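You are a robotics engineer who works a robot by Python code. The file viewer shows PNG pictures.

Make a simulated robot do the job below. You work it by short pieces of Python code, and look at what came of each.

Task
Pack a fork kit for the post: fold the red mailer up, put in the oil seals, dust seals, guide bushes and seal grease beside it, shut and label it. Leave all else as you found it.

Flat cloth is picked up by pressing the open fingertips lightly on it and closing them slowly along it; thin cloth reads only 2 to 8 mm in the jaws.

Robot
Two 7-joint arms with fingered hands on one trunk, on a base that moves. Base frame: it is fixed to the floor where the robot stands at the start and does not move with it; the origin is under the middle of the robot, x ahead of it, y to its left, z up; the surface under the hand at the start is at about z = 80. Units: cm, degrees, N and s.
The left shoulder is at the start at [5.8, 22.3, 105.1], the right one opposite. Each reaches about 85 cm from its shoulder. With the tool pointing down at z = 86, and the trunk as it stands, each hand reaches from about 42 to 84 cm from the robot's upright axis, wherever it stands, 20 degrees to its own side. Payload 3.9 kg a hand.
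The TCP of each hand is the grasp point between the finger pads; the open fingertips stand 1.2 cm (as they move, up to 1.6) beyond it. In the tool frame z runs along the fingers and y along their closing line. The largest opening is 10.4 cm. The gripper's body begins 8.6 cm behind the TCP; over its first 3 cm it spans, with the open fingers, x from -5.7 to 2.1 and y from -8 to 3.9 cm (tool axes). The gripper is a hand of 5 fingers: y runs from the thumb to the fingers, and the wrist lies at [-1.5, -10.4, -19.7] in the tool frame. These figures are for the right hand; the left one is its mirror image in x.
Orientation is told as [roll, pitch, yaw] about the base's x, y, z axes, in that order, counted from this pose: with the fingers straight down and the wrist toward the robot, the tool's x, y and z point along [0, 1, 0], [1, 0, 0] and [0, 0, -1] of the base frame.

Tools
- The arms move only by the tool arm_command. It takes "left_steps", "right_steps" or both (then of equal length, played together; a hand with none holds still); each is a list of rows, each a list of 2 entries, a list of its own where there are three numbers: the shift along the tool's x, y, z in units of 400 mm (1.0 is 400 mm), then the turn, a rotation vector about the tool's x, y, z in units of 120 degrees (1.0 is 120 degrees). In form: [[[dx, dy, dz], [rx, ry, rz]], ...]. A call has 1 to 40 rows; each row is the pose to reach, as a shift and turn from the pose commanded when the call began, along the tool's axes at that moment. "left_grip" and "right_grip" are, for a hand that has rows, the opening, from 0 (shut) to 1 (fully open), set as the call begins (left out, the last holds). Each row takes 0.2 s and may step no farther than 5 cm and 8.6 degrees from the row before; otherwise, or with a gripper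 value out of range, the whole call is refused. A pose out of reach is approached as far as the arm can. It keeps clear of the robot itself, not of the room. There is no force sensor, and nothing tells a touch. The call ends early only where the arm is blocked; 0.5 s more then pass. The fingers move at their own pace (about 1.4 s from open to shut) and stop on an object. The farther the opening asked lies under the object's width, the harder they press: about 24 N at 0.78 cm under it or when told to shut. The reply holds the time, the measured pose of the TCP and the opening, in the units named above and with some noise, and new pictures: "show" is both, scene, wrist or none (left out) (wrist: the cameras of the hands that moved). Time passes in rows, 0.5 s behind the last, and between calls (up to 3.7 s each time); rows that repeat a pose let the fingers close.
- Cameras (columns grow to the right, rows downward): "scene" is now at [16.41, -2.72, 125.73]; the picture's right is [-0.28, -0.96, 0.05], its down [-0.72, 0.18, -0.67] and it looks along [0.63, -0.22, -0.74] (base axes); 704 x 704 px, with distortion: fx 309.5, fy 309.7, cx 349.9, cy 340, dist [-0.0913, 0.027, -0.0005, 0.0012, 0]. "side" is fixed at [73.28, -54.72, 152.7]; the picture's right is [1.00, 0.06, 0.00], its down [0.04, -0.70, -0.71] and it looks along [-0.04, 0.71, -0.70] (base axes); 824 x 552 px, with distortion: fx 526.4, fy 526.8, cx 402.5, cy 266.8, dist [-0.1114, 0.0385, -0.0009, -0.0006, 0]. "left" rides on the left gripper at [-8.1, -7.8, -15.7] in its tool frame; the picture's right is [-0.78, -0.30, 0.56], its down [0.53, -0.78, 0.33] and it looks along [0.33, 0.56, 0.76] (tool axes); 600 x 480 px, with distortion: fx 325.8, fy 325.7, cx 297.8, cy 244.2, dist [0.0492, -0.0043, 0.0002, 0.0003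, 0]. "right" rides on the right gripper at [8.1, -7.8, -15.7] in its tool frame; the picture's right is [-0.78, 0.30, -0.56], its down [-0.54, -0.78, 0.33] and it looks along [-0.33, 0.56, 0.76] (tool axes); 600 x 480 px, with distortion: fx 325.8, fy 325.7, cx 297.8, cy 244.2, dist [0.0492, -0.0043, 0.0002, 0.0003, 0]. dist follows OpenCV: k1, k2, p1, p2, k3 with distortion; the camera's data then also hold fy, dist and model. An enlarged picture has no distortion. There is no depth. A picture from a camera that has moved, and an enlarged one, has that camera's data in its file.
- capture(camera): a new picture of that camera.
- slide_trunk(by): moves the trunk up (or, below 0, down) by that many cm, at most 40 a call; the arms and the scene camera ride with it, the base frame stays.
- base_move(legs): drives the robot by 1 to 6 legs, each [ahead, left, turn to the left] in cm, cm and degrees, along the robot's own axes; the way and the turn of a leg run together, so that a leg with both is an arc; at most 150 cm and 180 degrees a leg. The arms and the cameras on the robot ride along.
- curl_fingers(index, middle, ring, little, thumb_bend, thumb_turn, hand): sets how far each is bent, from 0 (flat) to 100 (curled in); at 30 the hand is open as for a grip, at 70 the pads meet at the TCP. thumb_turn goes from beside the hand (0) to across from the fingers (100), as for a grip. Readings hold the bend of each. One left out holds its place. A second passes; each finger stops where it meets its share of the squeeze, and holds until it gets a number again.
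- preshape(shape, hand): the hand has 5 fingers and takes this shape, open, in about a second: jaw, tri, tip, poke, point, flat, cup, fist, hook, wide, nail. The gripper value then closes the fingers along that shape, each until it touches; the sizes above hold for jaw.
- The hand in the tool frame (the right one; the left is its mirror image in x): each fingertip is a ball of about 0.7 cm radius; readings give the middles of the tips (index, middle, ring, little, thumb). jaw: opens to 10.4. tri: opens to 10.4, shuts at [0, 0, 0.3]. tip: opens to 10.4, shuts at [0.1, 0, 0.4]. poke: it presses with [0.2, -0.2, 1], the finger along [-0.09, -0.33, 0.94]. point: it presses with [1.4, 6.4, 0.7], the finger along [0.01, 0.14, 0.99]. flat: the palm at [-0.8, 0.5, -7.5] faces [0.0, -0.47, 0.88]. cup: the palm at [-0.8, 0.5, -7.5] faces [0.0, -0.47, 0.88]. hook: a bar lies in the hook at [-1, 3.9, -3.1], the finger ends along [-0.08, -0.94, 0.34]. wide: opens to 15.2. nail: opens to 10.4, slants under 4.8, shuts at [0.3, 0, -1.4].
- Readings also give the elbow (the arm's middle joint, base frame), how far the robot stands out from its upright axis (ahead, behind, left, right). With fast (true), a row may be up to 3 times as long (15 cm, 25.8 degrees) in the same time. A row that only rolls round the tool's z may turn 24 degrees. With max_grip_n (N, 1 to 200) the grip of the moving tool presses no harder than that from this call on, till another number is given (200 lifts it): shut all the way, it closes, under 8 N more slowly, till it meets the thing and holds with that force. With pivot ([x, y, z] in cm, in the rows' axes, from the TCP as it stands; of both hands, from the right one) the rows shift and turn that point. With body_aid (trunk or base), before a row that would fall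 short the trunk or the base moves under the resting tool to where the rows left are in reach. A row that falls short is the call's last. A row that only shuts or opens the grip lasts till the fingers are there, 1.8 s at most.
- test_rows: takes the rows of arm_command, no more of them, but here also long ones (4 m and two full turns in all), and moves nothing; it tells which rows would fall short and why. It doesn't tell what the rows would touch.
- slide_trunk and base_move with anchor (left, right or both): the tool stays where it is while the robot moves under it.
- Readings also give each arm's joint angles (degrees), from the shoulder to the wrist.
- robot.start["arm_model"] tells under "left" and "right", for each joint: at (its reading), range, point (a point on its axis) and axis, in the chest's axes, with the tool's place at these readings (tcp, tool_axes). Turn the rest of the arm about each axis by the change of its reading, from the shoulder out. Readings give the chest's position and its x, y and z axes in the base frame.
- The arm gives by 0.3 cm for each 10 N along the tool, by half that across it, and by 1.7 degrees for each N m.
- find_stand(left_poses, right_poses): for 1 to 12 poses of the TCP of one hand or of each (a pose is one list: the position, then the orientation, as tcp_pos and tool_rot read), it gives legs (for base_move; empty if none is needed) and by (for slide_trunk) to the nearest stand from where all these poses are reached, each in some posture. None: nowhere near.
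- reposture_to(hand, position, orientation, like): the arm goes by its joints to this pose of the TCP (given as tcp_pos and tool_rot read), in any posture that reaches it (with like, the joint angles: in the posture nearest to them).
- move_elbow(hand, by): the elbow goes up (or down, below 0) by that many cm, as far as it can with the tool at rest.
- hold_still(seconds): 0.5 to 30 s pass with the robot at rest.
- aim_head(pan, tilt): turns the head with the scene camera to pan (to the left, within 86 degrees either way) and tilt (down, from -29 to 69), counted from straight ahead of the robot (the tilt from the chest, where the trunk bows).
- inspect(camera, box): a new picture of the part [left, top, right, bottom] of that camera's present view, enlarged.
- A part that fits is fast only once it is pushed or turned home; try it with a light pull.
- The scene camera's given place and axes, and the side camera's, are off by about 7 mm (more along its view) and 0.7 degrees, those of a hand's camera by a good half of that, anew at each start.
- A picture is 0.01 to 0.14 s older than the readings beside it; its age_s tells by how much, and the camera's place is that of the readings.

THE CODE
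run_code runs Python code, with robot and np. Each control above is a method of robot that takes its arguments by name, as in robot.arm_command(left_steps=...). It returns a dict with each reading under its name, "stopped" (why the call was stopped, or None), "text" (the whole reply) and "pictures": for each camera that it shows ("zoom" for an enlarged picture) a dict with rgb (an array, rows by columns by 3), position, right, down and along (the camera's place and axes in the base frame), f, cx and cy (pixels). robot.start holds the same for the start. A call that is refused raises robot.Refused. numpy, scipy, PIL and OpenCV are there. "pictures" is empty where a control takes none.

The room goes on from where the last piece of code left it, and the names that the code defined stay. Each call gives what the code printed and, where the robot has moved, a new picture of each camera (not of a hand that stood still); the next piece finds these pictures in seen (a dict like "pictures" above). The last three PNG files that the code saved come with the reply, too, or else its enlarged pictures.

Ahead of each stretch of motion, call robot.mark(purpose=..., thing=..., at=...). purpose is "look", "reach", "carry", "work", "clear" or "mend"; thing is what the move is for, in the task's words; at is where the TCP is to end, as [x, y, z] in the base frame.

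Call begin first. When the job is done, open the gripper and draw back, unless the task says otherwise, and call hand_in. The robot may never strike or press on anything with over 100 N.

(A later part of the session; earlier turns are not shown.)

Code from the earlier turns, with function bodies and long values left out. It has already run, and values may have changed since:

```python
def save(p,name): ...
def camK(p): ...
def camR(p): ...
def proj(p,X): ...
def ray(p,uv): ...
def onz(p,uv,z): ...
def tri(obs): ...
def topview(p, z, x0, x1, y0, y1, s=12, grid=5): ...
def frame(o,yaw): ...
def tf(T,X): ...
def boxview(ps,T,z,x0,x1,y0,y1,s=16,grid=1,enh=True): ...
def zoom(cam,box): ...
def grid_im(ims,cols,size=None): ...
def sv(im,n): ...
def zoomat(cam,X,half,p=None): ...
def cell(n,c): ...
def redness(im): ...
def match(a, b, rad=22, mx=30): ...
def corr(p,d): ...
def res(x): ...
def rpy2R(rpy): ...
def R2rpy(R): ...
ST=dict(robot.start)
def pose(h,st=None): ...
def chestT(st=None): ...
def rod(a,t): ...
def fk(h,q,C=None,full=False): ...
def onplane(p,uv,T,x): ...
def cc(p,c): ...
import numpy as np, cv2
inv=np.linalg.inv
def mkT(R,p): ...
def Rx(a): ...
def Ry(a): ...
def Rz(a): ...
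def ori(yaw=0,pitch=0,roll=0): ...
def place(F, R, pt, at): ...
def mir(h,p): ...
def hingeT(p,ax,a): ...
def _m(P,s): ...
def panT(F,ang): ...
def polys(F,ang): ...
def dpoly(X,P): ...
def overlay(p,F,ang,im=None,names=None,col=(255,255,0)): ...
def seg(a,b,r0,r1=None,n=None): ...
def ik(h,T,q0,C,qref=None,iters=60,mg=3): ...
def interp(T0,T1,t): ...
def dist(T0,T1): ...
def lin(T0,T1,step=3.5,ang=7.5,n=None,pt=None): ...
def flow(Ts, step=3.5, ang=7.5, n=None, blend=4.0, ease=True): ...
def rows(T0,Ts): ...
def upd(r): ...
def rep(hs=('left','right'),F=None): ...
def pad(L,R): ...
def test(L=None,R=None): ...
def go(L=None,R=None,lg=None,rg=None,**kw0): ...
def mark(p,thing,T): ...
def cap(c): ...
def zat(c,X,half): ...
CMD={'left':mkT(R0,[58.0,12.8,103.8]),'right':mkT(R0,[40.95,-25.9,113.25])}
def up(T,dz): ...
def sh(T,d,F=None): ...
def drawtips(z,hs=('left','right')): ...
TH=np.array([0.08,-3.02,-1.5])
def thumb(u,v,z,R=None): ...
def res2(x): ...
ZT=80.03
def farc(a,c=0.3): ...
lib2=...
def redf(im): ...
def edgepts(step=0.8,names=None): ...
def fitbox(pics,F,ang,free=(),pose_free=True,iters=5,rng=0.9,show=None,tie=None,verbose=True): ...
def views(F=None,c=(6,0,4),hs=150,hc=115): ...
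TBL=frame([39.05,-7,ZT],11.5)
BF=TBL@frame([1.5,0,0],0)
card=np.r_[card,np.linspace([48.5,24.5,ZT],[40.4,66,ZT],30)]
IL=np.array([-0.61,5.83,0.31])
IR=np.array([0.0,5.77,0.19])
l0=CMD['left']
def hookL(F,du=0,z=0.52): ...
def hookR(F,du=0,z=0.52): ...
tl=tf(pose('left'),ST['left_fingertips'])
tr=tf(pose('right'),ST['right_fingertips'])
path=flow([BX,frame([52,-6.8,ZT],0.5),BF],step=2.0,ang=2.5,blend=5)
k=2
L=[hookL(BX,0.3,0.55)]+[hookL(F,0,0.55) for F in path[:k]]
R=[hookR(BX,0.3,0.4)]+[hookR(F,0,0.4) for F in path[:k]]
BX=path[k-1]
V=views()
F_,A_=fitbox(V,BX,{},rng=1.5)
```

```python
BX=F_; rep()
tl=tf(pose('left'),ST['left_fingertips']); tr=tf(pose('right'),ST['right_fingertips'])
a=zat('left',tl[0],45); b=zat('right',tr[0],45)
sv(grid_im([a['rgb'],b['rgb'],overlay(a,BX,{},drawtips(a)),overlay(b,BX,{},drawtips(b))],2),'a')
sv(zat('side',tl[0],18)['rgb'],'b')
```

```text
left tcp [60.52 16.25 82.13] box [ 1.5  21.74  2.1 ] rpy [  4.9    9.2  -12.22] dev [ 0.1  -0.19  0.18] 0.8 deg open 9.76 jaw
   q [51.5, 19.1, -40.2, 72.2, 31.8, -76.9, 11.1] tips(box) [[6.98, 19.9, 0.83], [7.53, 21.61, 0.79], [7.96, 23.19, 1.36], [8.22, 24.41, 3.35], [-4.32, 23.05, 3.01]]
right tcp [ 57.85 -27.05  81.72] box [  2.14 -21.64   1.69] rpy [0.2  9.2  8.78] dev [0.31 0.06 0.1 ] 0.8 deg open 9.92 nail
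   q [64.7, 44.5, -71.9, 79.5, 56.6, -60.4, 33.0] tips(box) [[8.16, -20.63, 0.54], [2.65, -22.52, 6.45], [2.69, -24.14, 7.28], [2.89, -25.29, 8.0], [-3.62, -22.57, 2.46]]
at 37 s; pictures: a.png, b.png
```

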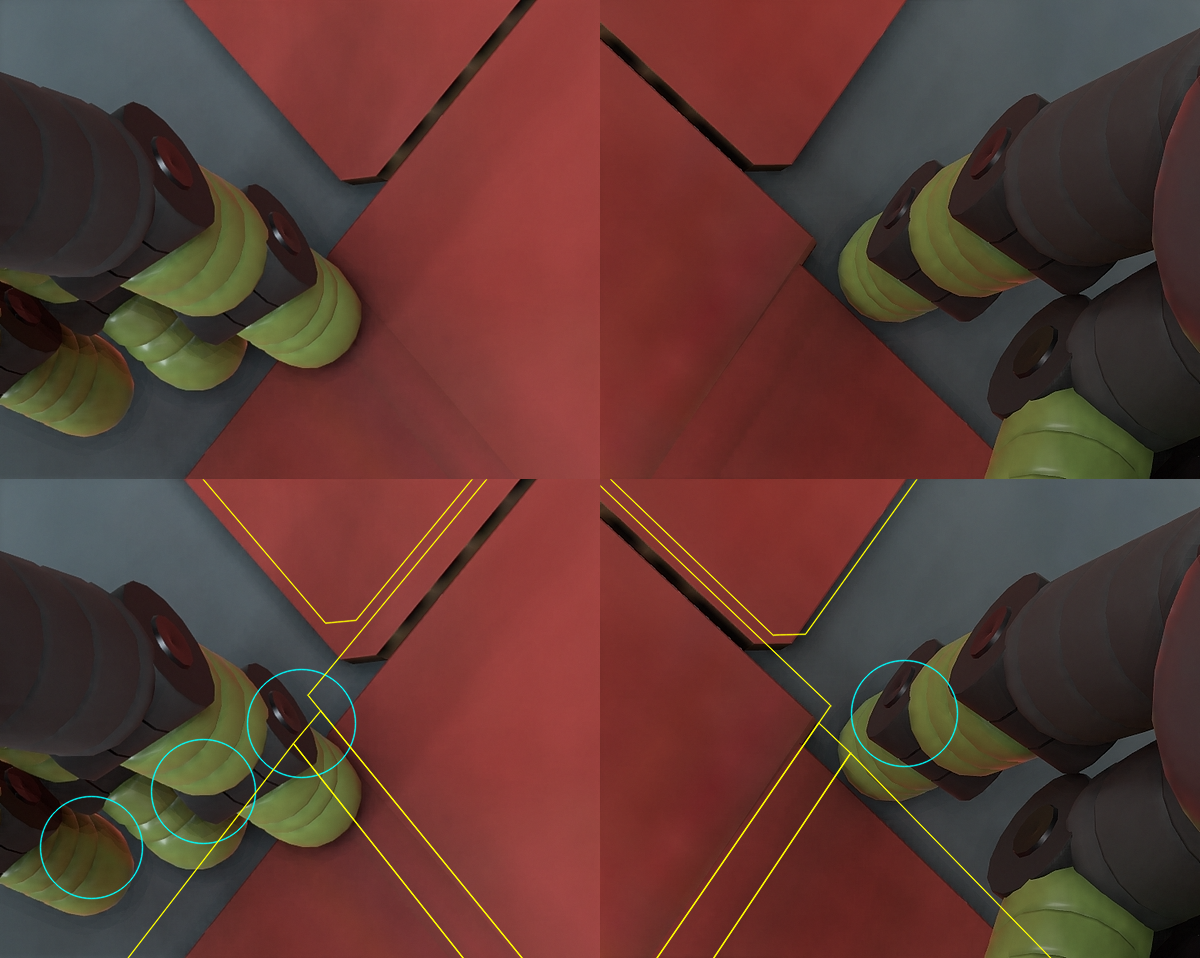

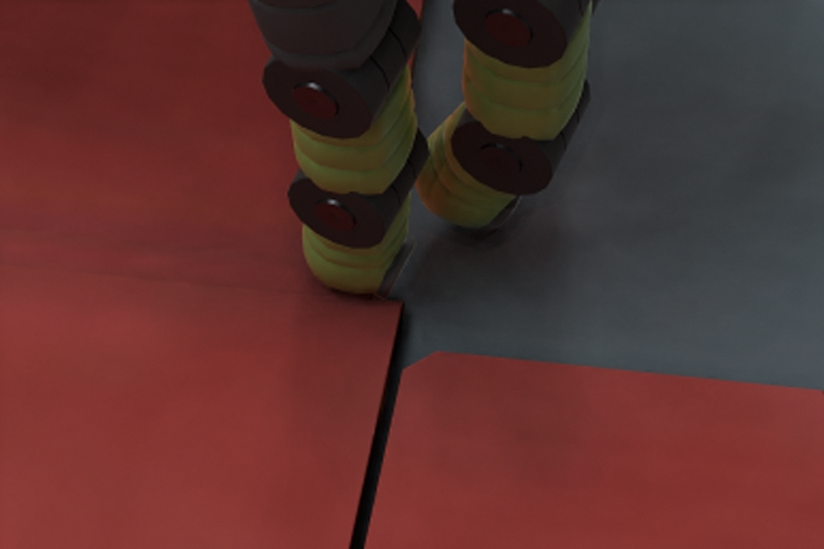

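```python
r=robot.capture(camera='left'); print(r.keys()); print(r['text'])
r=upd(robot.hold_still(seconds=0.5)); rep(); print(ST['left_fingertips'],ST['right_fingertips'])
tl=tf(pose('left'),ST['left_fingertips']); tr=tf(pose('right'),ST['right_fingertips'])
V=views(); BX,A_=fitbox(V,BX,{},rng=1.0); rep()
a=zat('left',tl[0],45); b=zat('right',tr[0],45)
sv(grid_im([overlay(a,BX,{},drawtips(a)),overlay(b,BX,{},drawtips(b))],2),'a')
```

```text
dict_keys(['stopped', 'text', 'taken', 'pictures'])
taken
left tcp [60.5  16.23 82.13] box [ 1.48 21.71  2.1 ] rpy [  4.7    9.4  -12.22] dev [ 0.08 -0.21  0.18] 0.7 deg open 9.44 jaw
   q [51.7, 19.0, -40.2, 72.0, 32.0, -77.0, 10.9] tips(box) [[5.89, 20.21, 0.78], [7.43, 21.55, 0.83], [7.94, 23.17, 1.33], [8.2, 24.4, 3.32], [-4.19, 22.98, 3.02]]
right tcp [ 57.74 -27.2   81.73] box [  2.04 -21.8    1.7 ] rpy [0.3  9.1  8.88] dev [ 0.21 -0.1   0.11] 0.9 deg open 9.08 nail
   q [64.7, 44.6, -71.8, 79.6, 56.6, -60.3, 33.0] tips(box) [[7.84, -20.9, 0.68], [2.54, -22.69, 6.46], [2.59, -24.3, 7.28], [2.79, -25.46, 8.0], [-3.71, -22.74, 2.46]]
[[-0.58, 4.78, 0.5], [1.07, 5.98, 0.39], [2.8, 6.05, 0.01], [4.21, 5.72, -1.84], [0.03, -5.88, 0.04]] [[-0.01, 5.95, 0.08], [-0.93, -0.4, -4.76], [-2.53, -0.73, -5.55], [-3.7, -0.83, -6.27], [-0.04, -5.88, 0.17]]
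fit o [56.54 -5.08 80.03] yaw -3.26 {} med res 0.059 n 359
left tcp [60.5  16.23 82.13] box [ 2.74 21.51  2.1 ] rpy [  4.7    9.4  -13.34] dev [ 0.08 -0.21  0.18] 0.7 deg open 9.44 jaw
   q [51.7, 19.0, -40.2, 72.0, 32.0, -77.0, 10.9] tips(box) [[7.12, 19.92, 0.78], [8.69, 21.22, 0.83], [9.23, 22.84, 1.33], [9.51, 24.06, 3.32], [-2.9, 22.88, 3.02]]
right tcp [ 57.74 -27.2   81.73] box [  2.46 -22.01   1.7 ] rpy [0.3  9.1  7.76] dev [ 0.21 -0.1   0.11] 0.9 deg open 9.08 nail
   q [64.7, 44.6, -71.8, 79.6, 56.6, -60.3, 33.0] tips(box) [[8.27, -21.23, 0.68], [2.94, -22.91, 6.46], [2.96, -24.53, 7.28], [3.13, -25.69, 8.0], [-3.31, -22.84, 2.46]]
at 41 s; pictures: scene, right, side, a.png
```

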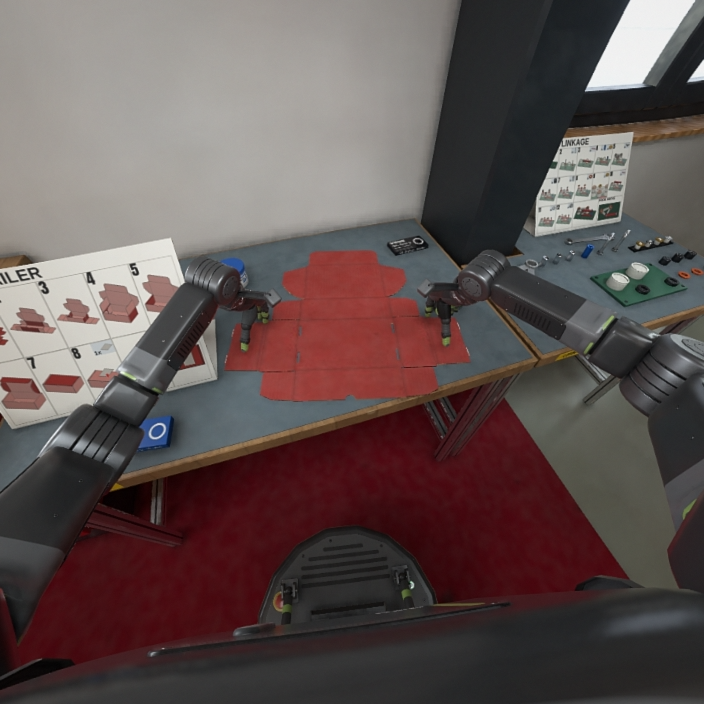

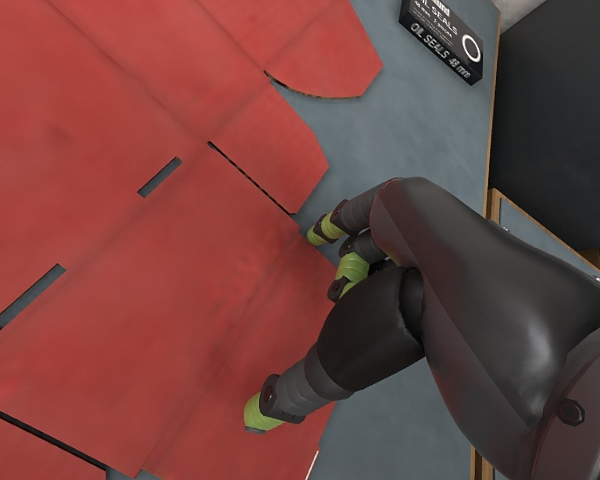

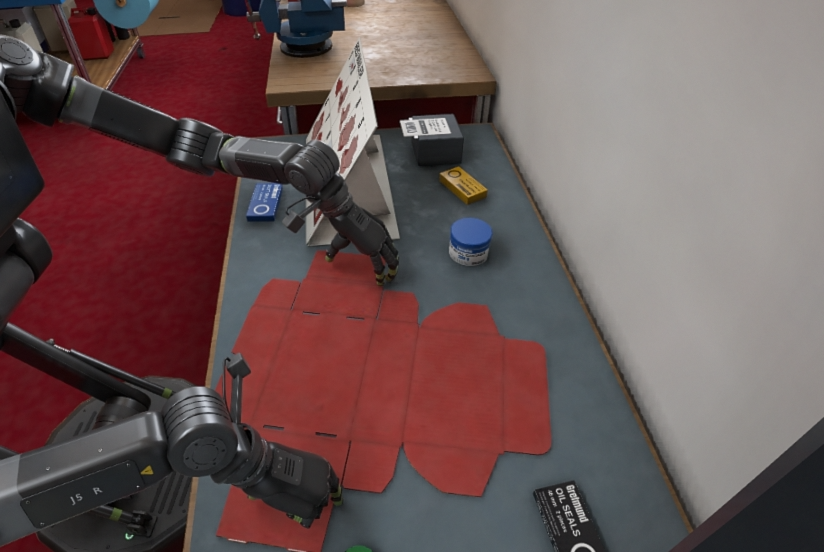

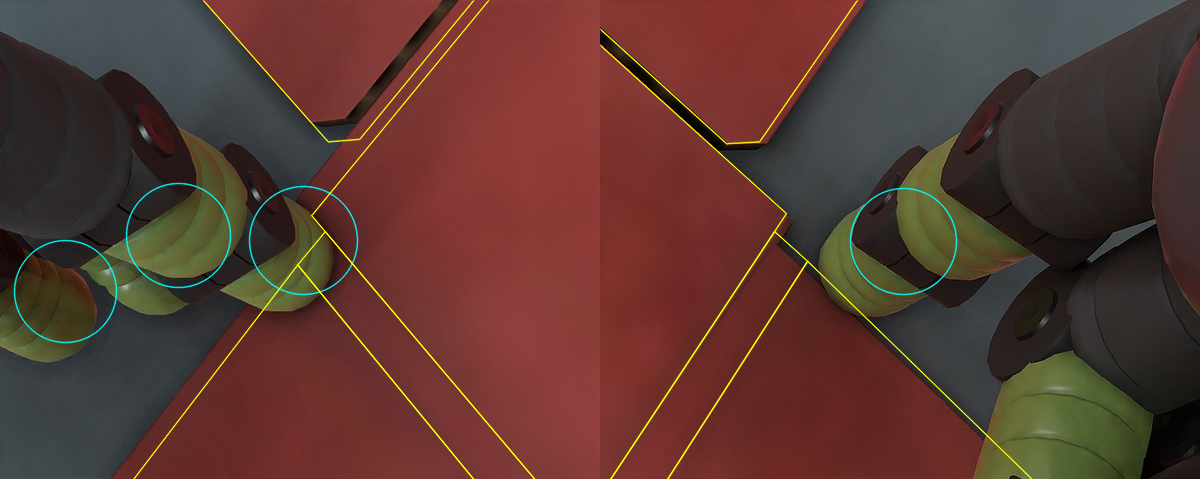

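```python
GL=inv(BX)@CMD['left']; GR=inv(BX)@CMD['right']
GL[0,3]-=0.5; GR[0,3]-=0.4
path=flow([BX,frame([50,-6.9,ZT],2.8),BF],step=1.8,ang=2.2,blend=4)
print([round(min(dpoly(card,P).min() for P in polys(F,{}).values()),1) for F in path])
mark('carry','red mailer',BF@GL)
go([F@GL for F in path],[F@GR for F in path]); BX=BF; rep()
V=views(hs=170,hc=150); F_,A_=fitbox(V,BF,{},rng=2.0,iters=6); sv(overlay(V[0],F_,A_),'a'); print((inv(TBL)@F_)[:3,3])
```

```text
[np.float64(1.8), np.float64(2.2), np.float64(2.8), np.float64(3.1), np.float64(3.3), np.float64(3.2), np.float64(2.9), np.float64(2.8), np.float64(4.1), np.float64(6.1), np.float64(7.1)]
left tcp [38.36 14.8  82.25] box [ 2.17 21.5   2.22] rpy [  5.1   9.7 -13.2] dev [ 0.01 -0.22  0.3 ] 0.3 deg open 9.47 jaw
   q [26.9, 30.7, -42.2, 124.3, 18.3, -102.2, 46.0] tips(box) [[6.96, 19.78, 0.94], [8.11, 21.24, 0.92], [8.65, 22.85, 1.44], [8.94, 24.05, 3.43], [-3.47, 22.86, 3.17]]
right tcp [ 46.79 -27.77  82.04] box [  1.94 -21.9    2.01] rpy [-0.1  9.4  7.7] dev [0.09 0.01 0.42] 0.6 deg open 9.21 nail
   q [59.2, 61.1, -73.2, 104.3, 59.1, -56.7, 27.5] tips(box) [[6.77, -21.33, 0.82], [2.45, -22.76, 6.77], [2.47, -24.37, 7.61], [2.64, -25.52, 8.34], [-4.03, -22.76, 2.85]]
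fit o [40.06 -6.95 80.03] yaw 9.78 {} med res 0.056 n 250
[ 1.   -0.15  0.  ]
at 45 s; pictures: scene, right, left, side, a.png
```

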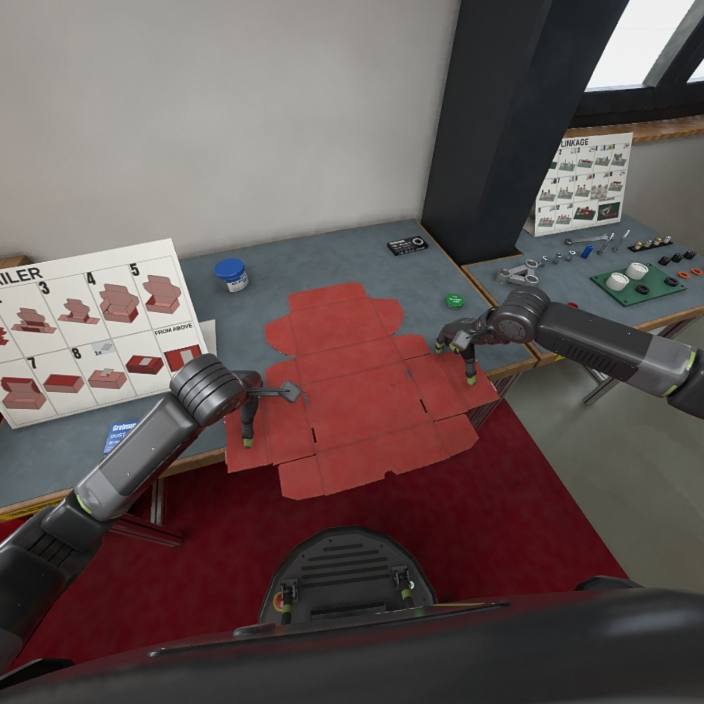

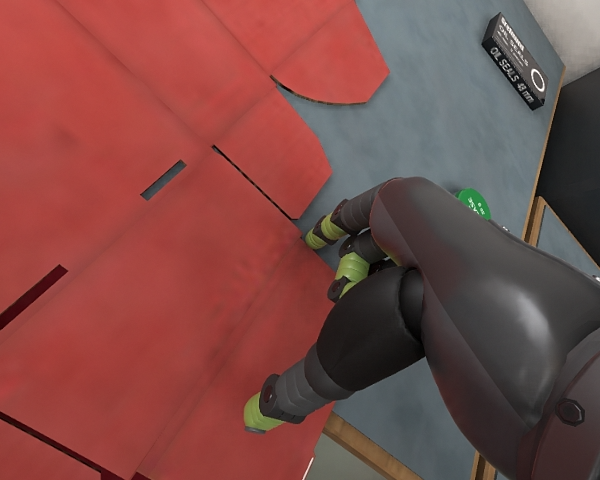

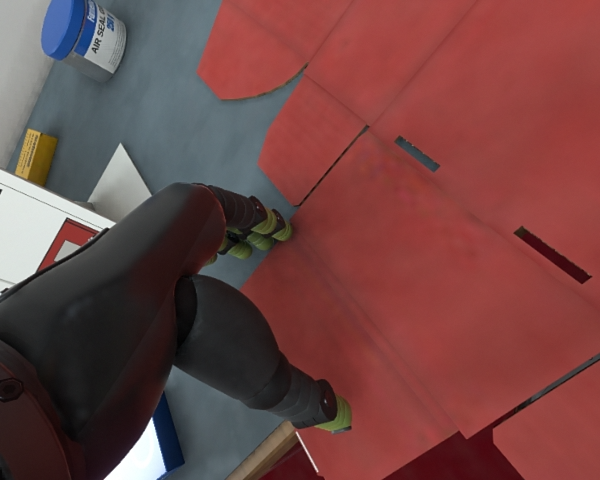

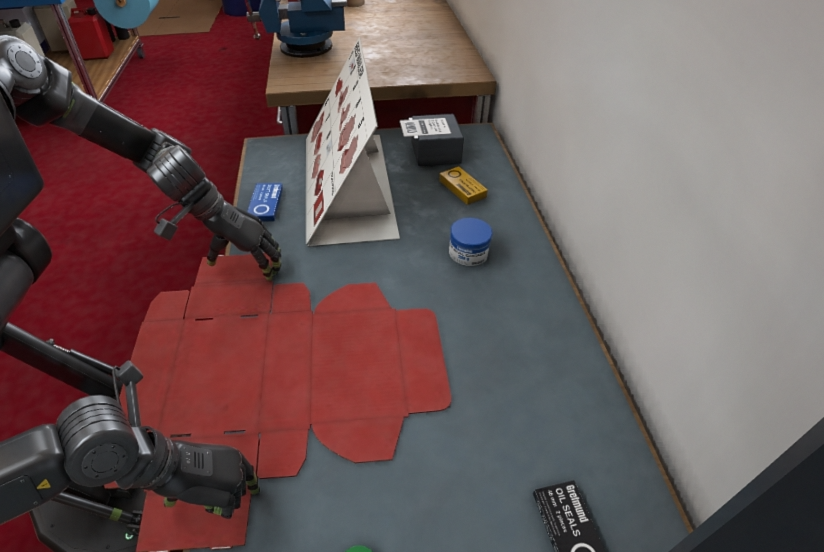

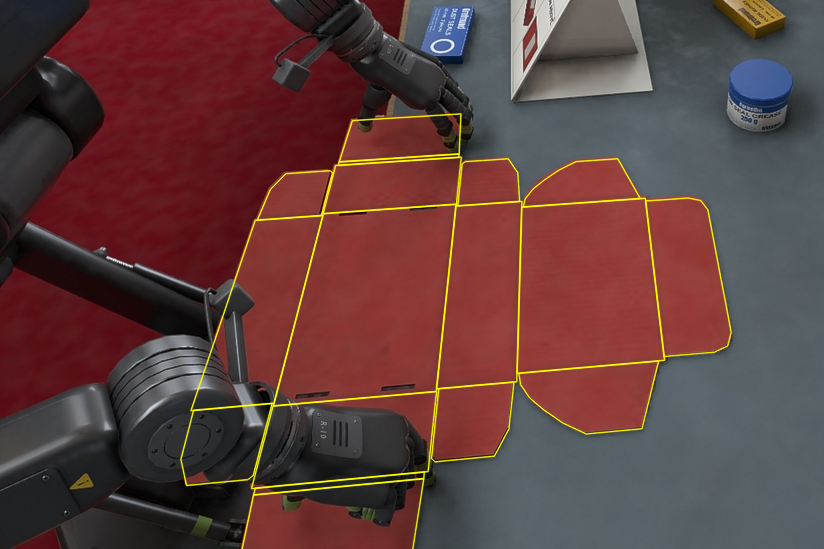

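```python
BX=F_
l0=CMD['left']; r0=CMD['right']
Lw=mkT(ori(-30,0),[43,11,91]); Rw=mkT(ori(12,-5),[45,-24,91])
L=flow([l0,sh(l0,[0.8,0,2.2]),Lw],n=8,blend=1.5); R=flow([r0,sh(r0,[0.8,0,2.2]),Rw],n=8,blend=1.5)
mark('clear','red mailer',Lw)
go(L,R,lg=1.0,rg=0.43)
mark('reach','red mailer front wall',tf(BX,[-14,-6,-1]))
r=upd(robot.base_move(legs=[[-12.3,-15.0,10]])); print(r['stopped'],ST['robot x, y, heading'],ST['chest position'])
for h in CMD: CMD[h]=pose(h)
rep()
V=views(hs=170,hc=150); 
for v in V: fitbox([v],BX,{},rng=1.0)
BX,A_=fitbox(V,BX,{},rng=1.0); sv(overlay(V[1],BX,A_),'a')
```

```text
None [-11.07, -16.14, 10.2] [-12.71, -16.56, 117.5]
left tcp [29.66  1.95 90.97] box [-8.74 10.53 10.94] rpy [  0.2    0.2  -29.48] dev [0. 0. 0.] 0.0 deg open 9.48 jaw
   q [37.2, 31.3, -35.9, 123.1, 38.7, -90.8, 23.2] tips(box) [[-4.04, 7.12, 10.71], [-3.01, 8.52, 10.53], [-2.09, 9.99, 10.92], [-1.68, 11.37, 12.77], [-13.84, 13.45, 10.92]]
right tcp [ 37.49 -32.17  90.86] box [ -6.82 -24.42  10.83] rpy [ 0.   -5.   12.42] dev [0. 0. 0.] 0.0 deg open 4.36 nail
   q [58.6, 67.4, -66.8, 125.3, 43.4, -61.1, 51.5] tips(box) [[-4.15, -23.77, 12.52], [-7.32, -25.48, 15.49], [-7.4, -27.16, 16.31], [-7.26, -28.26, 16.8], [-9.85, -25.04, 12.01]]
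fit o [39.83 -6.88 80.03] yaw 9.35 {} med res 0.036 n 143
fit o [39.95 -6.84 80.03] yaw 9.17 {} med res 0.028 n 122
fit o [39.86 -6.9  80.03] yaw 9.31 {} med res 0.045 n 263
at 50 s; pictures: scene, right, left, side, a.png
```

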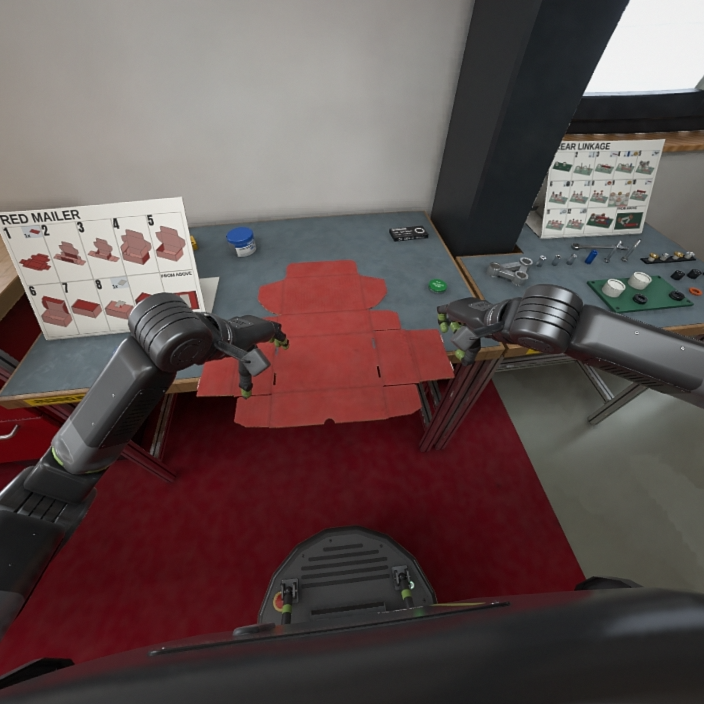

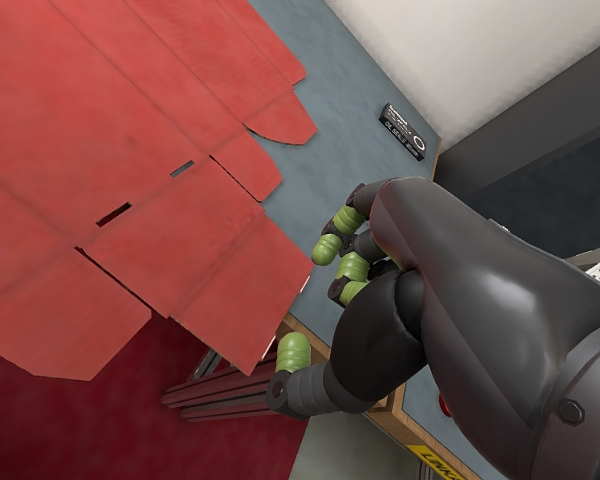

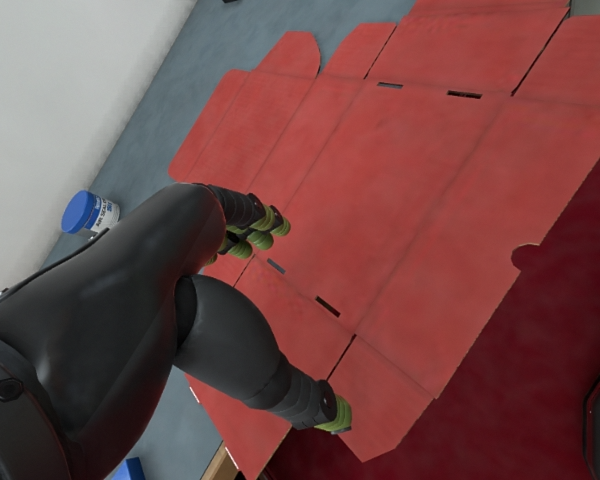

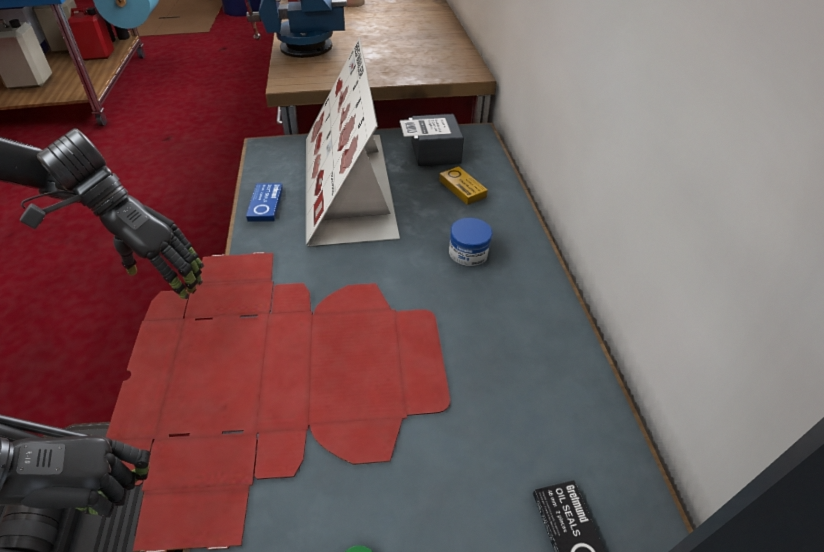

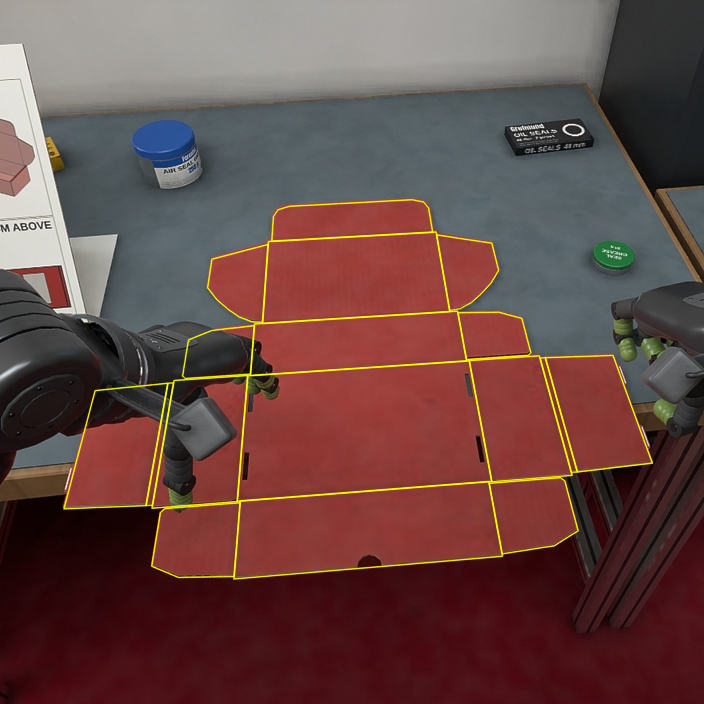

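```python
lib2=lib2.replace("return (f[...,0]-f[...,1])/(f[...,0]+f[...,1]+30), f","return np.minimum((f[...,0]-f[...,1])/(f[...,0]+f[...,1]+30),0.22+2*((f[...,1]+0.5)/(f[...,0]+2)-0.235)), f")
lib2=lib2.replace("or col.min()>125)","or col.min()>125 or (col[1]<0.2*col[0] and col[0]>30))")
exec(lib2)
BX,A_=fitbox(V,BX,{},free=['F','eFR','eFL'],rng=0.8)
H1=place(BX,ori(-76,-1.2,3),[0,0,1.03],[2.1,4.7,0.22])
def farc(a,r=6.6,v=-6.8,off=0.95,yaw=18):
    p=-30+15*np.clip(a/100,0,1); t=np.radians(a)
    return place(BX,ori(yaw,p),TH,[-7.69-r*np.cos(t)-off*np.sin(t),v,0.13+r*np.sin(t)-off*np.cos(t)])
pre=sh(farc(0),[-3.2,0,-0.5])
L=flow([CMD['left'],up(H1,4),up(H1,-0.3)],n=11)
R=flow([CMD['right'],sh(pre,[-0.5,-1,4]),pre,sh(farc(0),[0,0,-0.45])],n=14,blend=2)
test(L,R+[farc(a) for a in range(0,111,10)]);
```

```text
fit o [39.84 -6.91 80.03] yaw 9.33 {'F': (np.float64(-1.4), 39), 'eFR': (np.float64(1.0), 7), 'eFL': (np.float64(4.0), 18)} med res 0.043 n 332
every row is in reach
left fingertips at the last pose, as now bent (base frame): [[42.8, -7.4, 81.2], [44.4, -6.9, 81.1], [46.0, -6.3, 81.5], [47.2, -5.4, 83.5], [38.7, 3.5, 81.0]]
right fingertips at the last pose, as now bent (base frame): [[39.8, -11.9, 88.3], [36.8, -14.6, 90.7], [37.0, -16.3, 91.4], [37.3, -17.4, 91.9], [34.7, -14.6, 86.9]]
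at 52 s; pictures: scene, side
```

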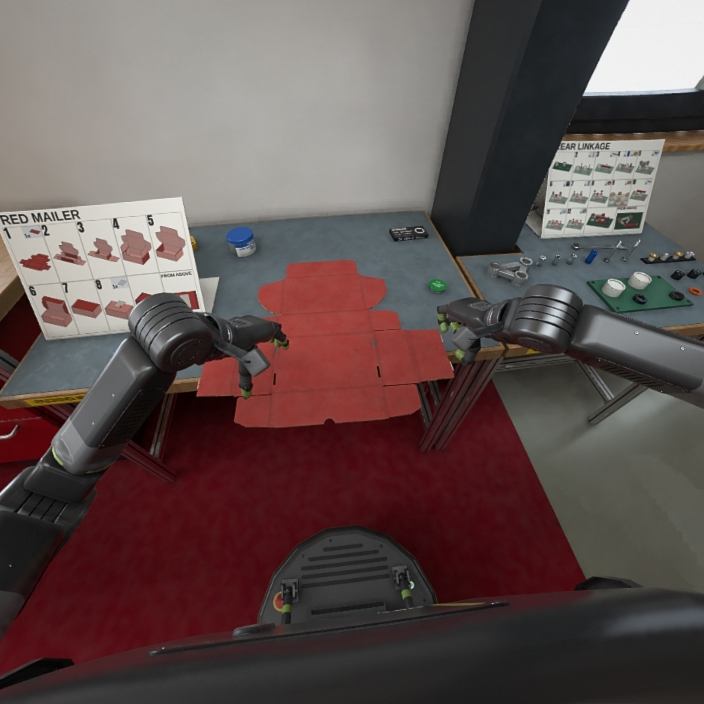

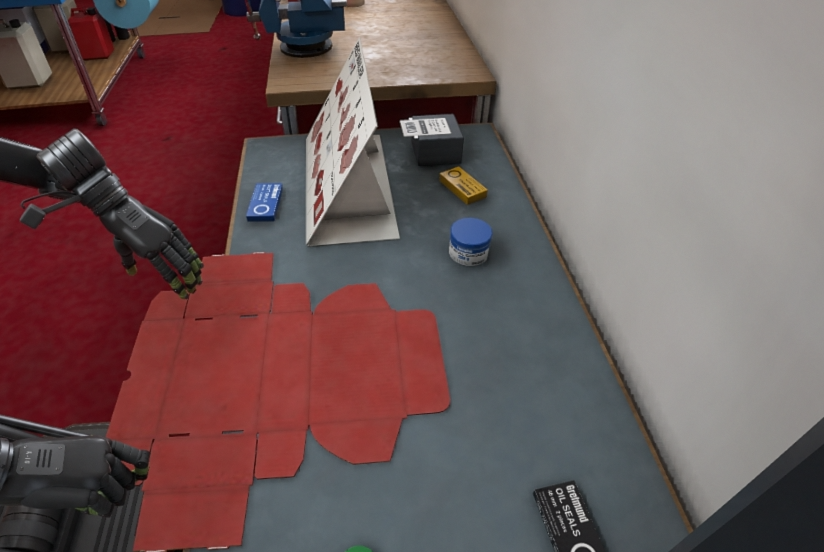

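```python
mark('reach','red mailer front wall',R[-1])
go(L,R); rep()
mark('work','red mailer front wall',farc(45))
go(R=[farc(a) for a in (3,10,20,30,39,45)]); rep(['right'])
V=views(hs=170,hc=150); F_,A_=fitbox(V,BX,{'F':45},free=['F'],rng=1.5); sv(overlay(V[1],F_,A_),'a')
```

```text
left tcp [41.08 -1.89 81.28] box [2.03 4.75 1.25] rpy [  2.8   -1.3  -75.93] dev [-0.01  0.05  0.3 ] 0.2 deg open 9.48 jaw
   q [48.9, 18.6, -44.0, 74.8, 66.8, -70.7, -45.4] tips(box) [[2.81, -1.01, 1.14], [4.54, -0.79, 1.05], [6.22, -0.43, 1.51], [7.4, 0.25, 3.42], [0.58, 10.59, 1.0]]
right tcp [ 30.02 -14.33  79.19] box [-10.9   -5.73  -0.84] rpy [ -0.1  -29.9   17.97] dev [0.17 0.11 0.22] 0.2 deg open 4.36 nail
   q [31.5, 39.2, -79.5, 120.2, -29.9, -62.0, 80.5] tips(box) [[-9.22, -5.12, 1.84], [-13.1, -7.41, 3.08], [-13.3, -9.18, 3.65], [-13.25, -10.32, 4.06], [-14.06, -6.7, -1.07]]
right tcp [ 31.01 -14.24  84.16] box [-9.91 -5.8   4.13] rpy [  0.1  -23.6   17.97] dev [-0.1   0.04  0.19] 0.4 deg open 4.53 nail
   q [39.2, 39.0, -75.3, 126.8, -10.1, -69.7, 70.2] tips(box) [[-7.96, -5.11, 6.6], [-11.68, -7.36, 8.31], [-11.82, -9.11, 8.95], [-11.72, -10.24, 9.39], [-13.16, -6.78, 4.19]]
fit o [40.64 -7.44 80.03] yaw 11.34 {'F': (np.float64(31.6), 17)} med res 0.088 n 215
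at 57 s; pictures: scene, right, left, side, a.png
```

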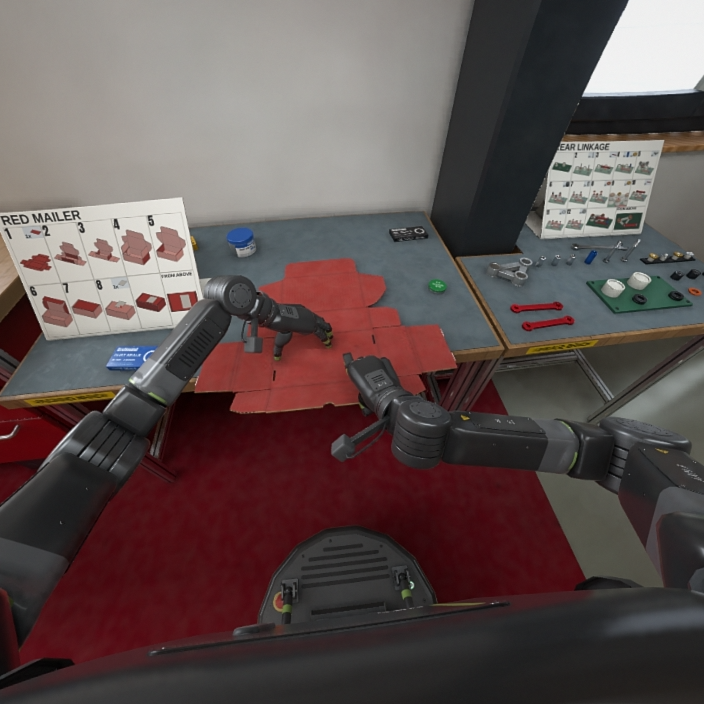

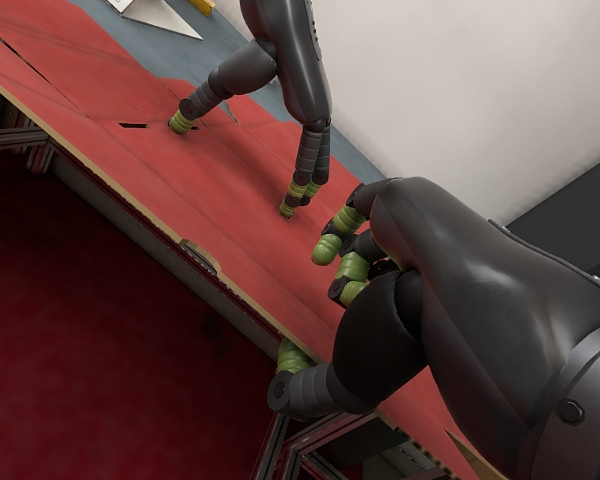

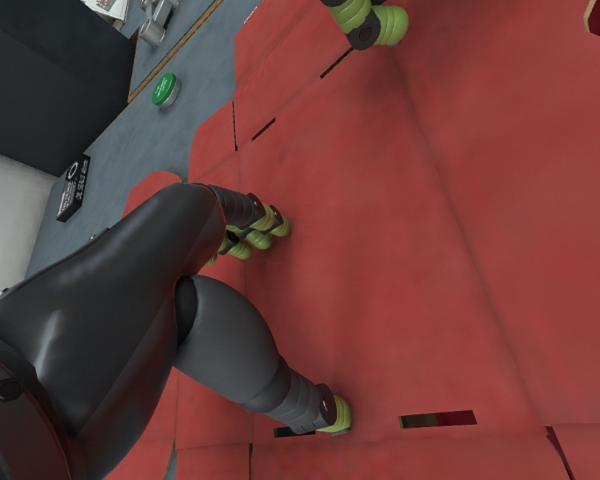

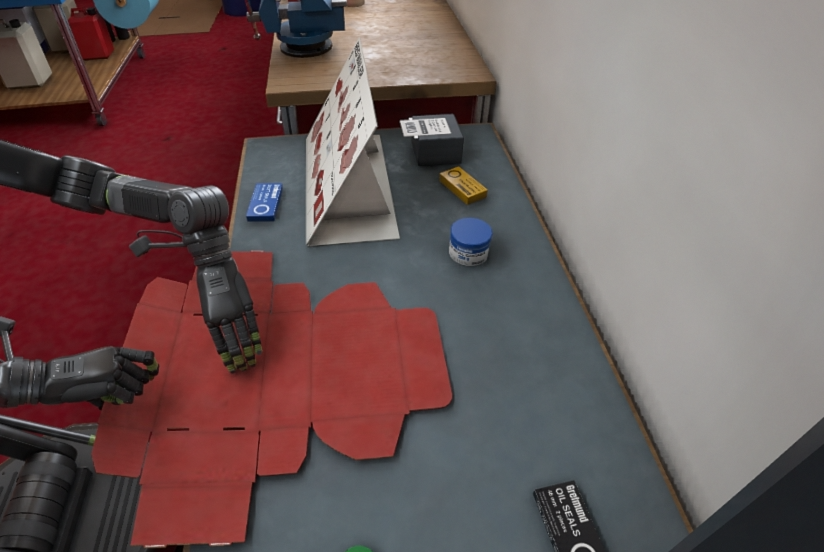

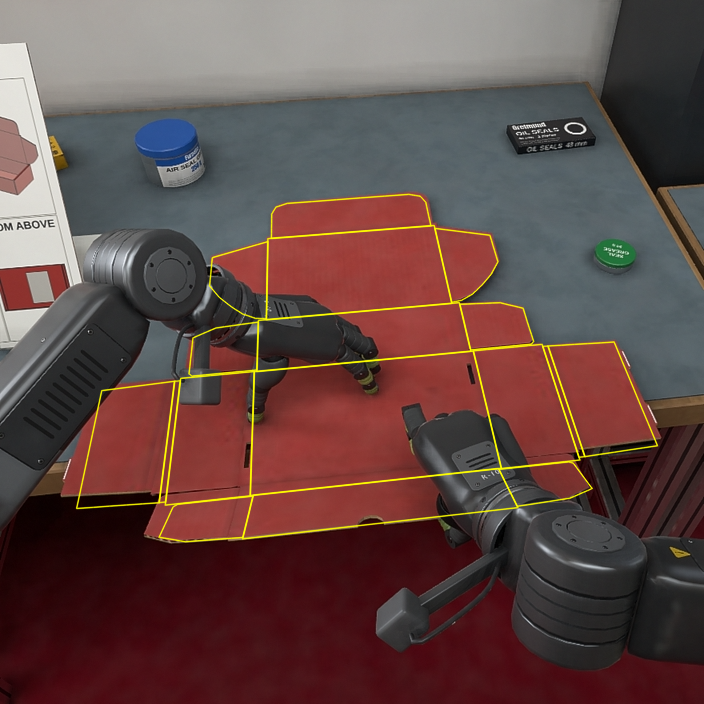

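```python
lib2=lib2.replace("show=None,tie=None","tilt=False").replace("return F@frame([x[0],x[1],0],x[2]),a","return F@frame([x[0],x[1],0],x[2])@mkT(Ry(x[-2])@Rx(x[-1]),[0,0,x[-3]]),a")
lib2=lib2.replace("x=np.r_[0,0,0,[ang.get(n,0) for n in free]]","x=np.r_[0,0,0,[ang.get(n,0) for n in free],0,0,0]").replace("(x-x0)[3:]*0.03]","(x-x0)[3:-3]*0.03,(x-x0)[-3:]*(0.2 if tilt else 500)]")
lib2=lib2.replace("'yaw %.2f'%np.degrees(np.arctan2(Fx[1,0],Fx[0,0]))","'rpy',Rot.from_matrix(Fx[:3,:3]).as_euler('xyz',degrees=True)").replace("(round(a[n],1),cnt[n])","(round(float(a[n]),1),cnt[n])")
exec(lib2)
V=views(hs=170,hc=150)+[cap('left'),cap('right')]
F_,A_=fitbox(V,BX@hingeT([8,0,0],[0,1,0],6),{'F':25,'K':5},free=['F','K','lid'],rng=1.5,tilt=True,iters=7)
sv(overlay(V[1],F_,A_),'a'); sv(overlay(V[0],F_,A_),'b'); rep(); print(ST['left_fingertips'])
```

```text
fit o [40.13 -7.01 81.39] rpy [-1.12  5.99 10.13] {'F': (19.8, 29), 'K': (5.5, 0), 'lid': (0.3, 7)} med res 0.042 n 379
left tcp [41.17 -2.06 81.89] box [2.1  4.57 1.86] rpy [  3.    -1.2  -75.73] dev [ 0.05 -0.14  0.91] 0.3 deg open 9.28 jaw
   q [49.5, 18.6, -44.0, 75.2, 66.6, -71.1, -44.6] tips(box) [[2.89, -1.18, 1.74], [4.73, -0.94, 1.71], [6.3, -0.6, 2.12], [7.48, 0.08, 4.04], [0.62, 10.4, 1.62]]
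right tcp [ 31.01 -14.24  84.16] box [-9.91 -5.8   4.13] rpy [  0.1  -23.6   17.97] dev [-0.1   0.04  0.19] 0.4 deg open 4.53 nail
   q [39.2, 39.0, -75.3, 126.8, -10.1, -69.7, 70.2] tips(box) [[-7.96, -5.11, 6.6], [-11.68, -7.36, 8.31], [-11.82, -9.11, 8.95], [-11.72, -10.24, 9.39], [-13.16, -6.78, 4.19]]
[[-0.66, 5.77, 0.21], [1.18, 5.99, 0.34], [2.8, 6.05, 0.01], [4.21, 5.72, -1.84], [0.0, -6.02, 0.11]]
at 60 s; pictures: a.png, b.png
```

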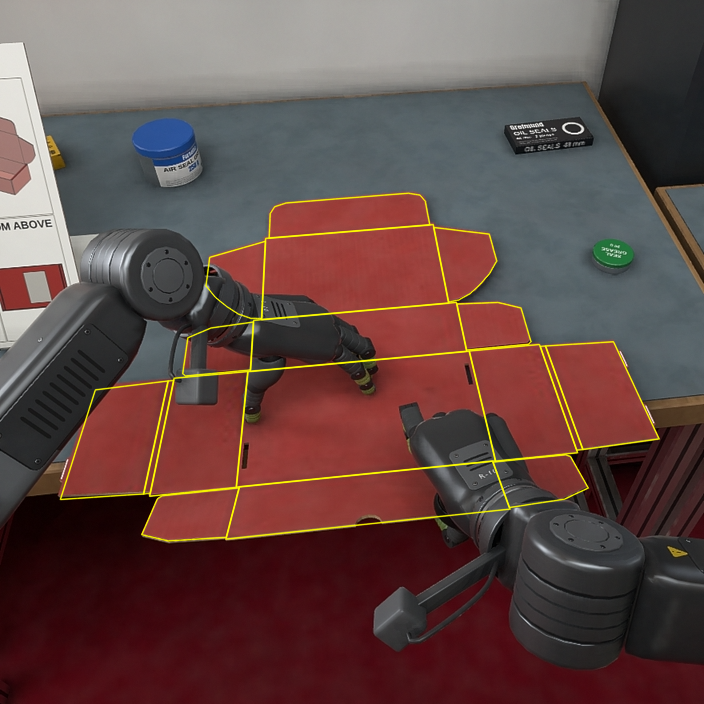

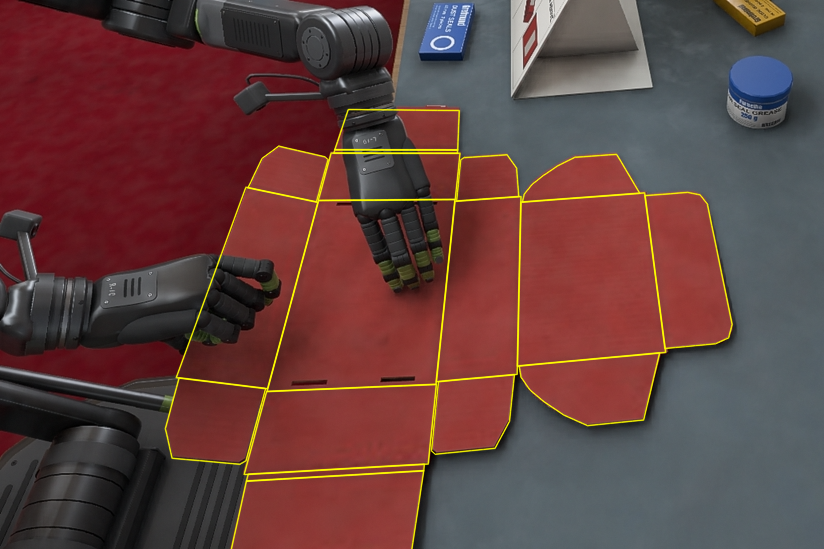

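```python
mark('work','red mailer front wall',farc(80,6.9))
Lh=up(H1,-0.5)
go([interp(CMD['left'],Lh,t) for t in (0.3,0.6,1)],[farc(a,6.9) for a in (51,59,67,74,80)]); rep()
V=views(hs=170,hc=150)+[cap('left'),cap('right')]
F_,A_=fitbox(V,BX@hingeT([8,0,0],[0,1,0],4),{'F':65,'K':3},free=['F','K'],rng=1.8,tilt=True,iters=7)
sv(overlay(V[1],F_,A_),'a'); sv(overlay(V[0],F_,A_),'b')
```

```text
left tcp [41.35 -1.93 81.89] box [2.29 4.67 1.86] rpy [  3.2   -1.2  -75.73] dev [ 0.25 -0.04  1.11] 0.3 deg open 9.26 jaw
   q [49.5, 18.5, -44.0, 74.7, 66.6, -70.9, -45.0] tips(box) [[3.09, -1.09, 1.73], [4.93, -0.78, 1.62], [6.49, -0.5, 2.13], [7.67, 0.18, 4.05], [0.77, 10.39, 1.58]]
right tcp [ 33.97 -13.79  86.42] box [-6.91 -5.84  6.39] rpy [  0.2  -18.1   18.07] dev [-0.28  0.01  0.12] 0.3 deg open 4.38 nail
   q [47.3, 37.5, -72.0, 123.7, 5.9, -71.6, 64.8] tips(box) [[-4.75, -5.07, 8.65], [-8.29, -7.28, 10.76], [-8.36, -9.01, 11.46], [-8.22, -10.12, 11.91], [-10.12, -6.84, 6.88]]
fit o [40.43 -7.08 81.12] rpy [-0.78  5.12 11.31] {'F': (57.9, 24), 'K': (5.0, 0)} med res 0.042 n 380
at 62 s; pictures: scene, right, side, a.png, b.png
```

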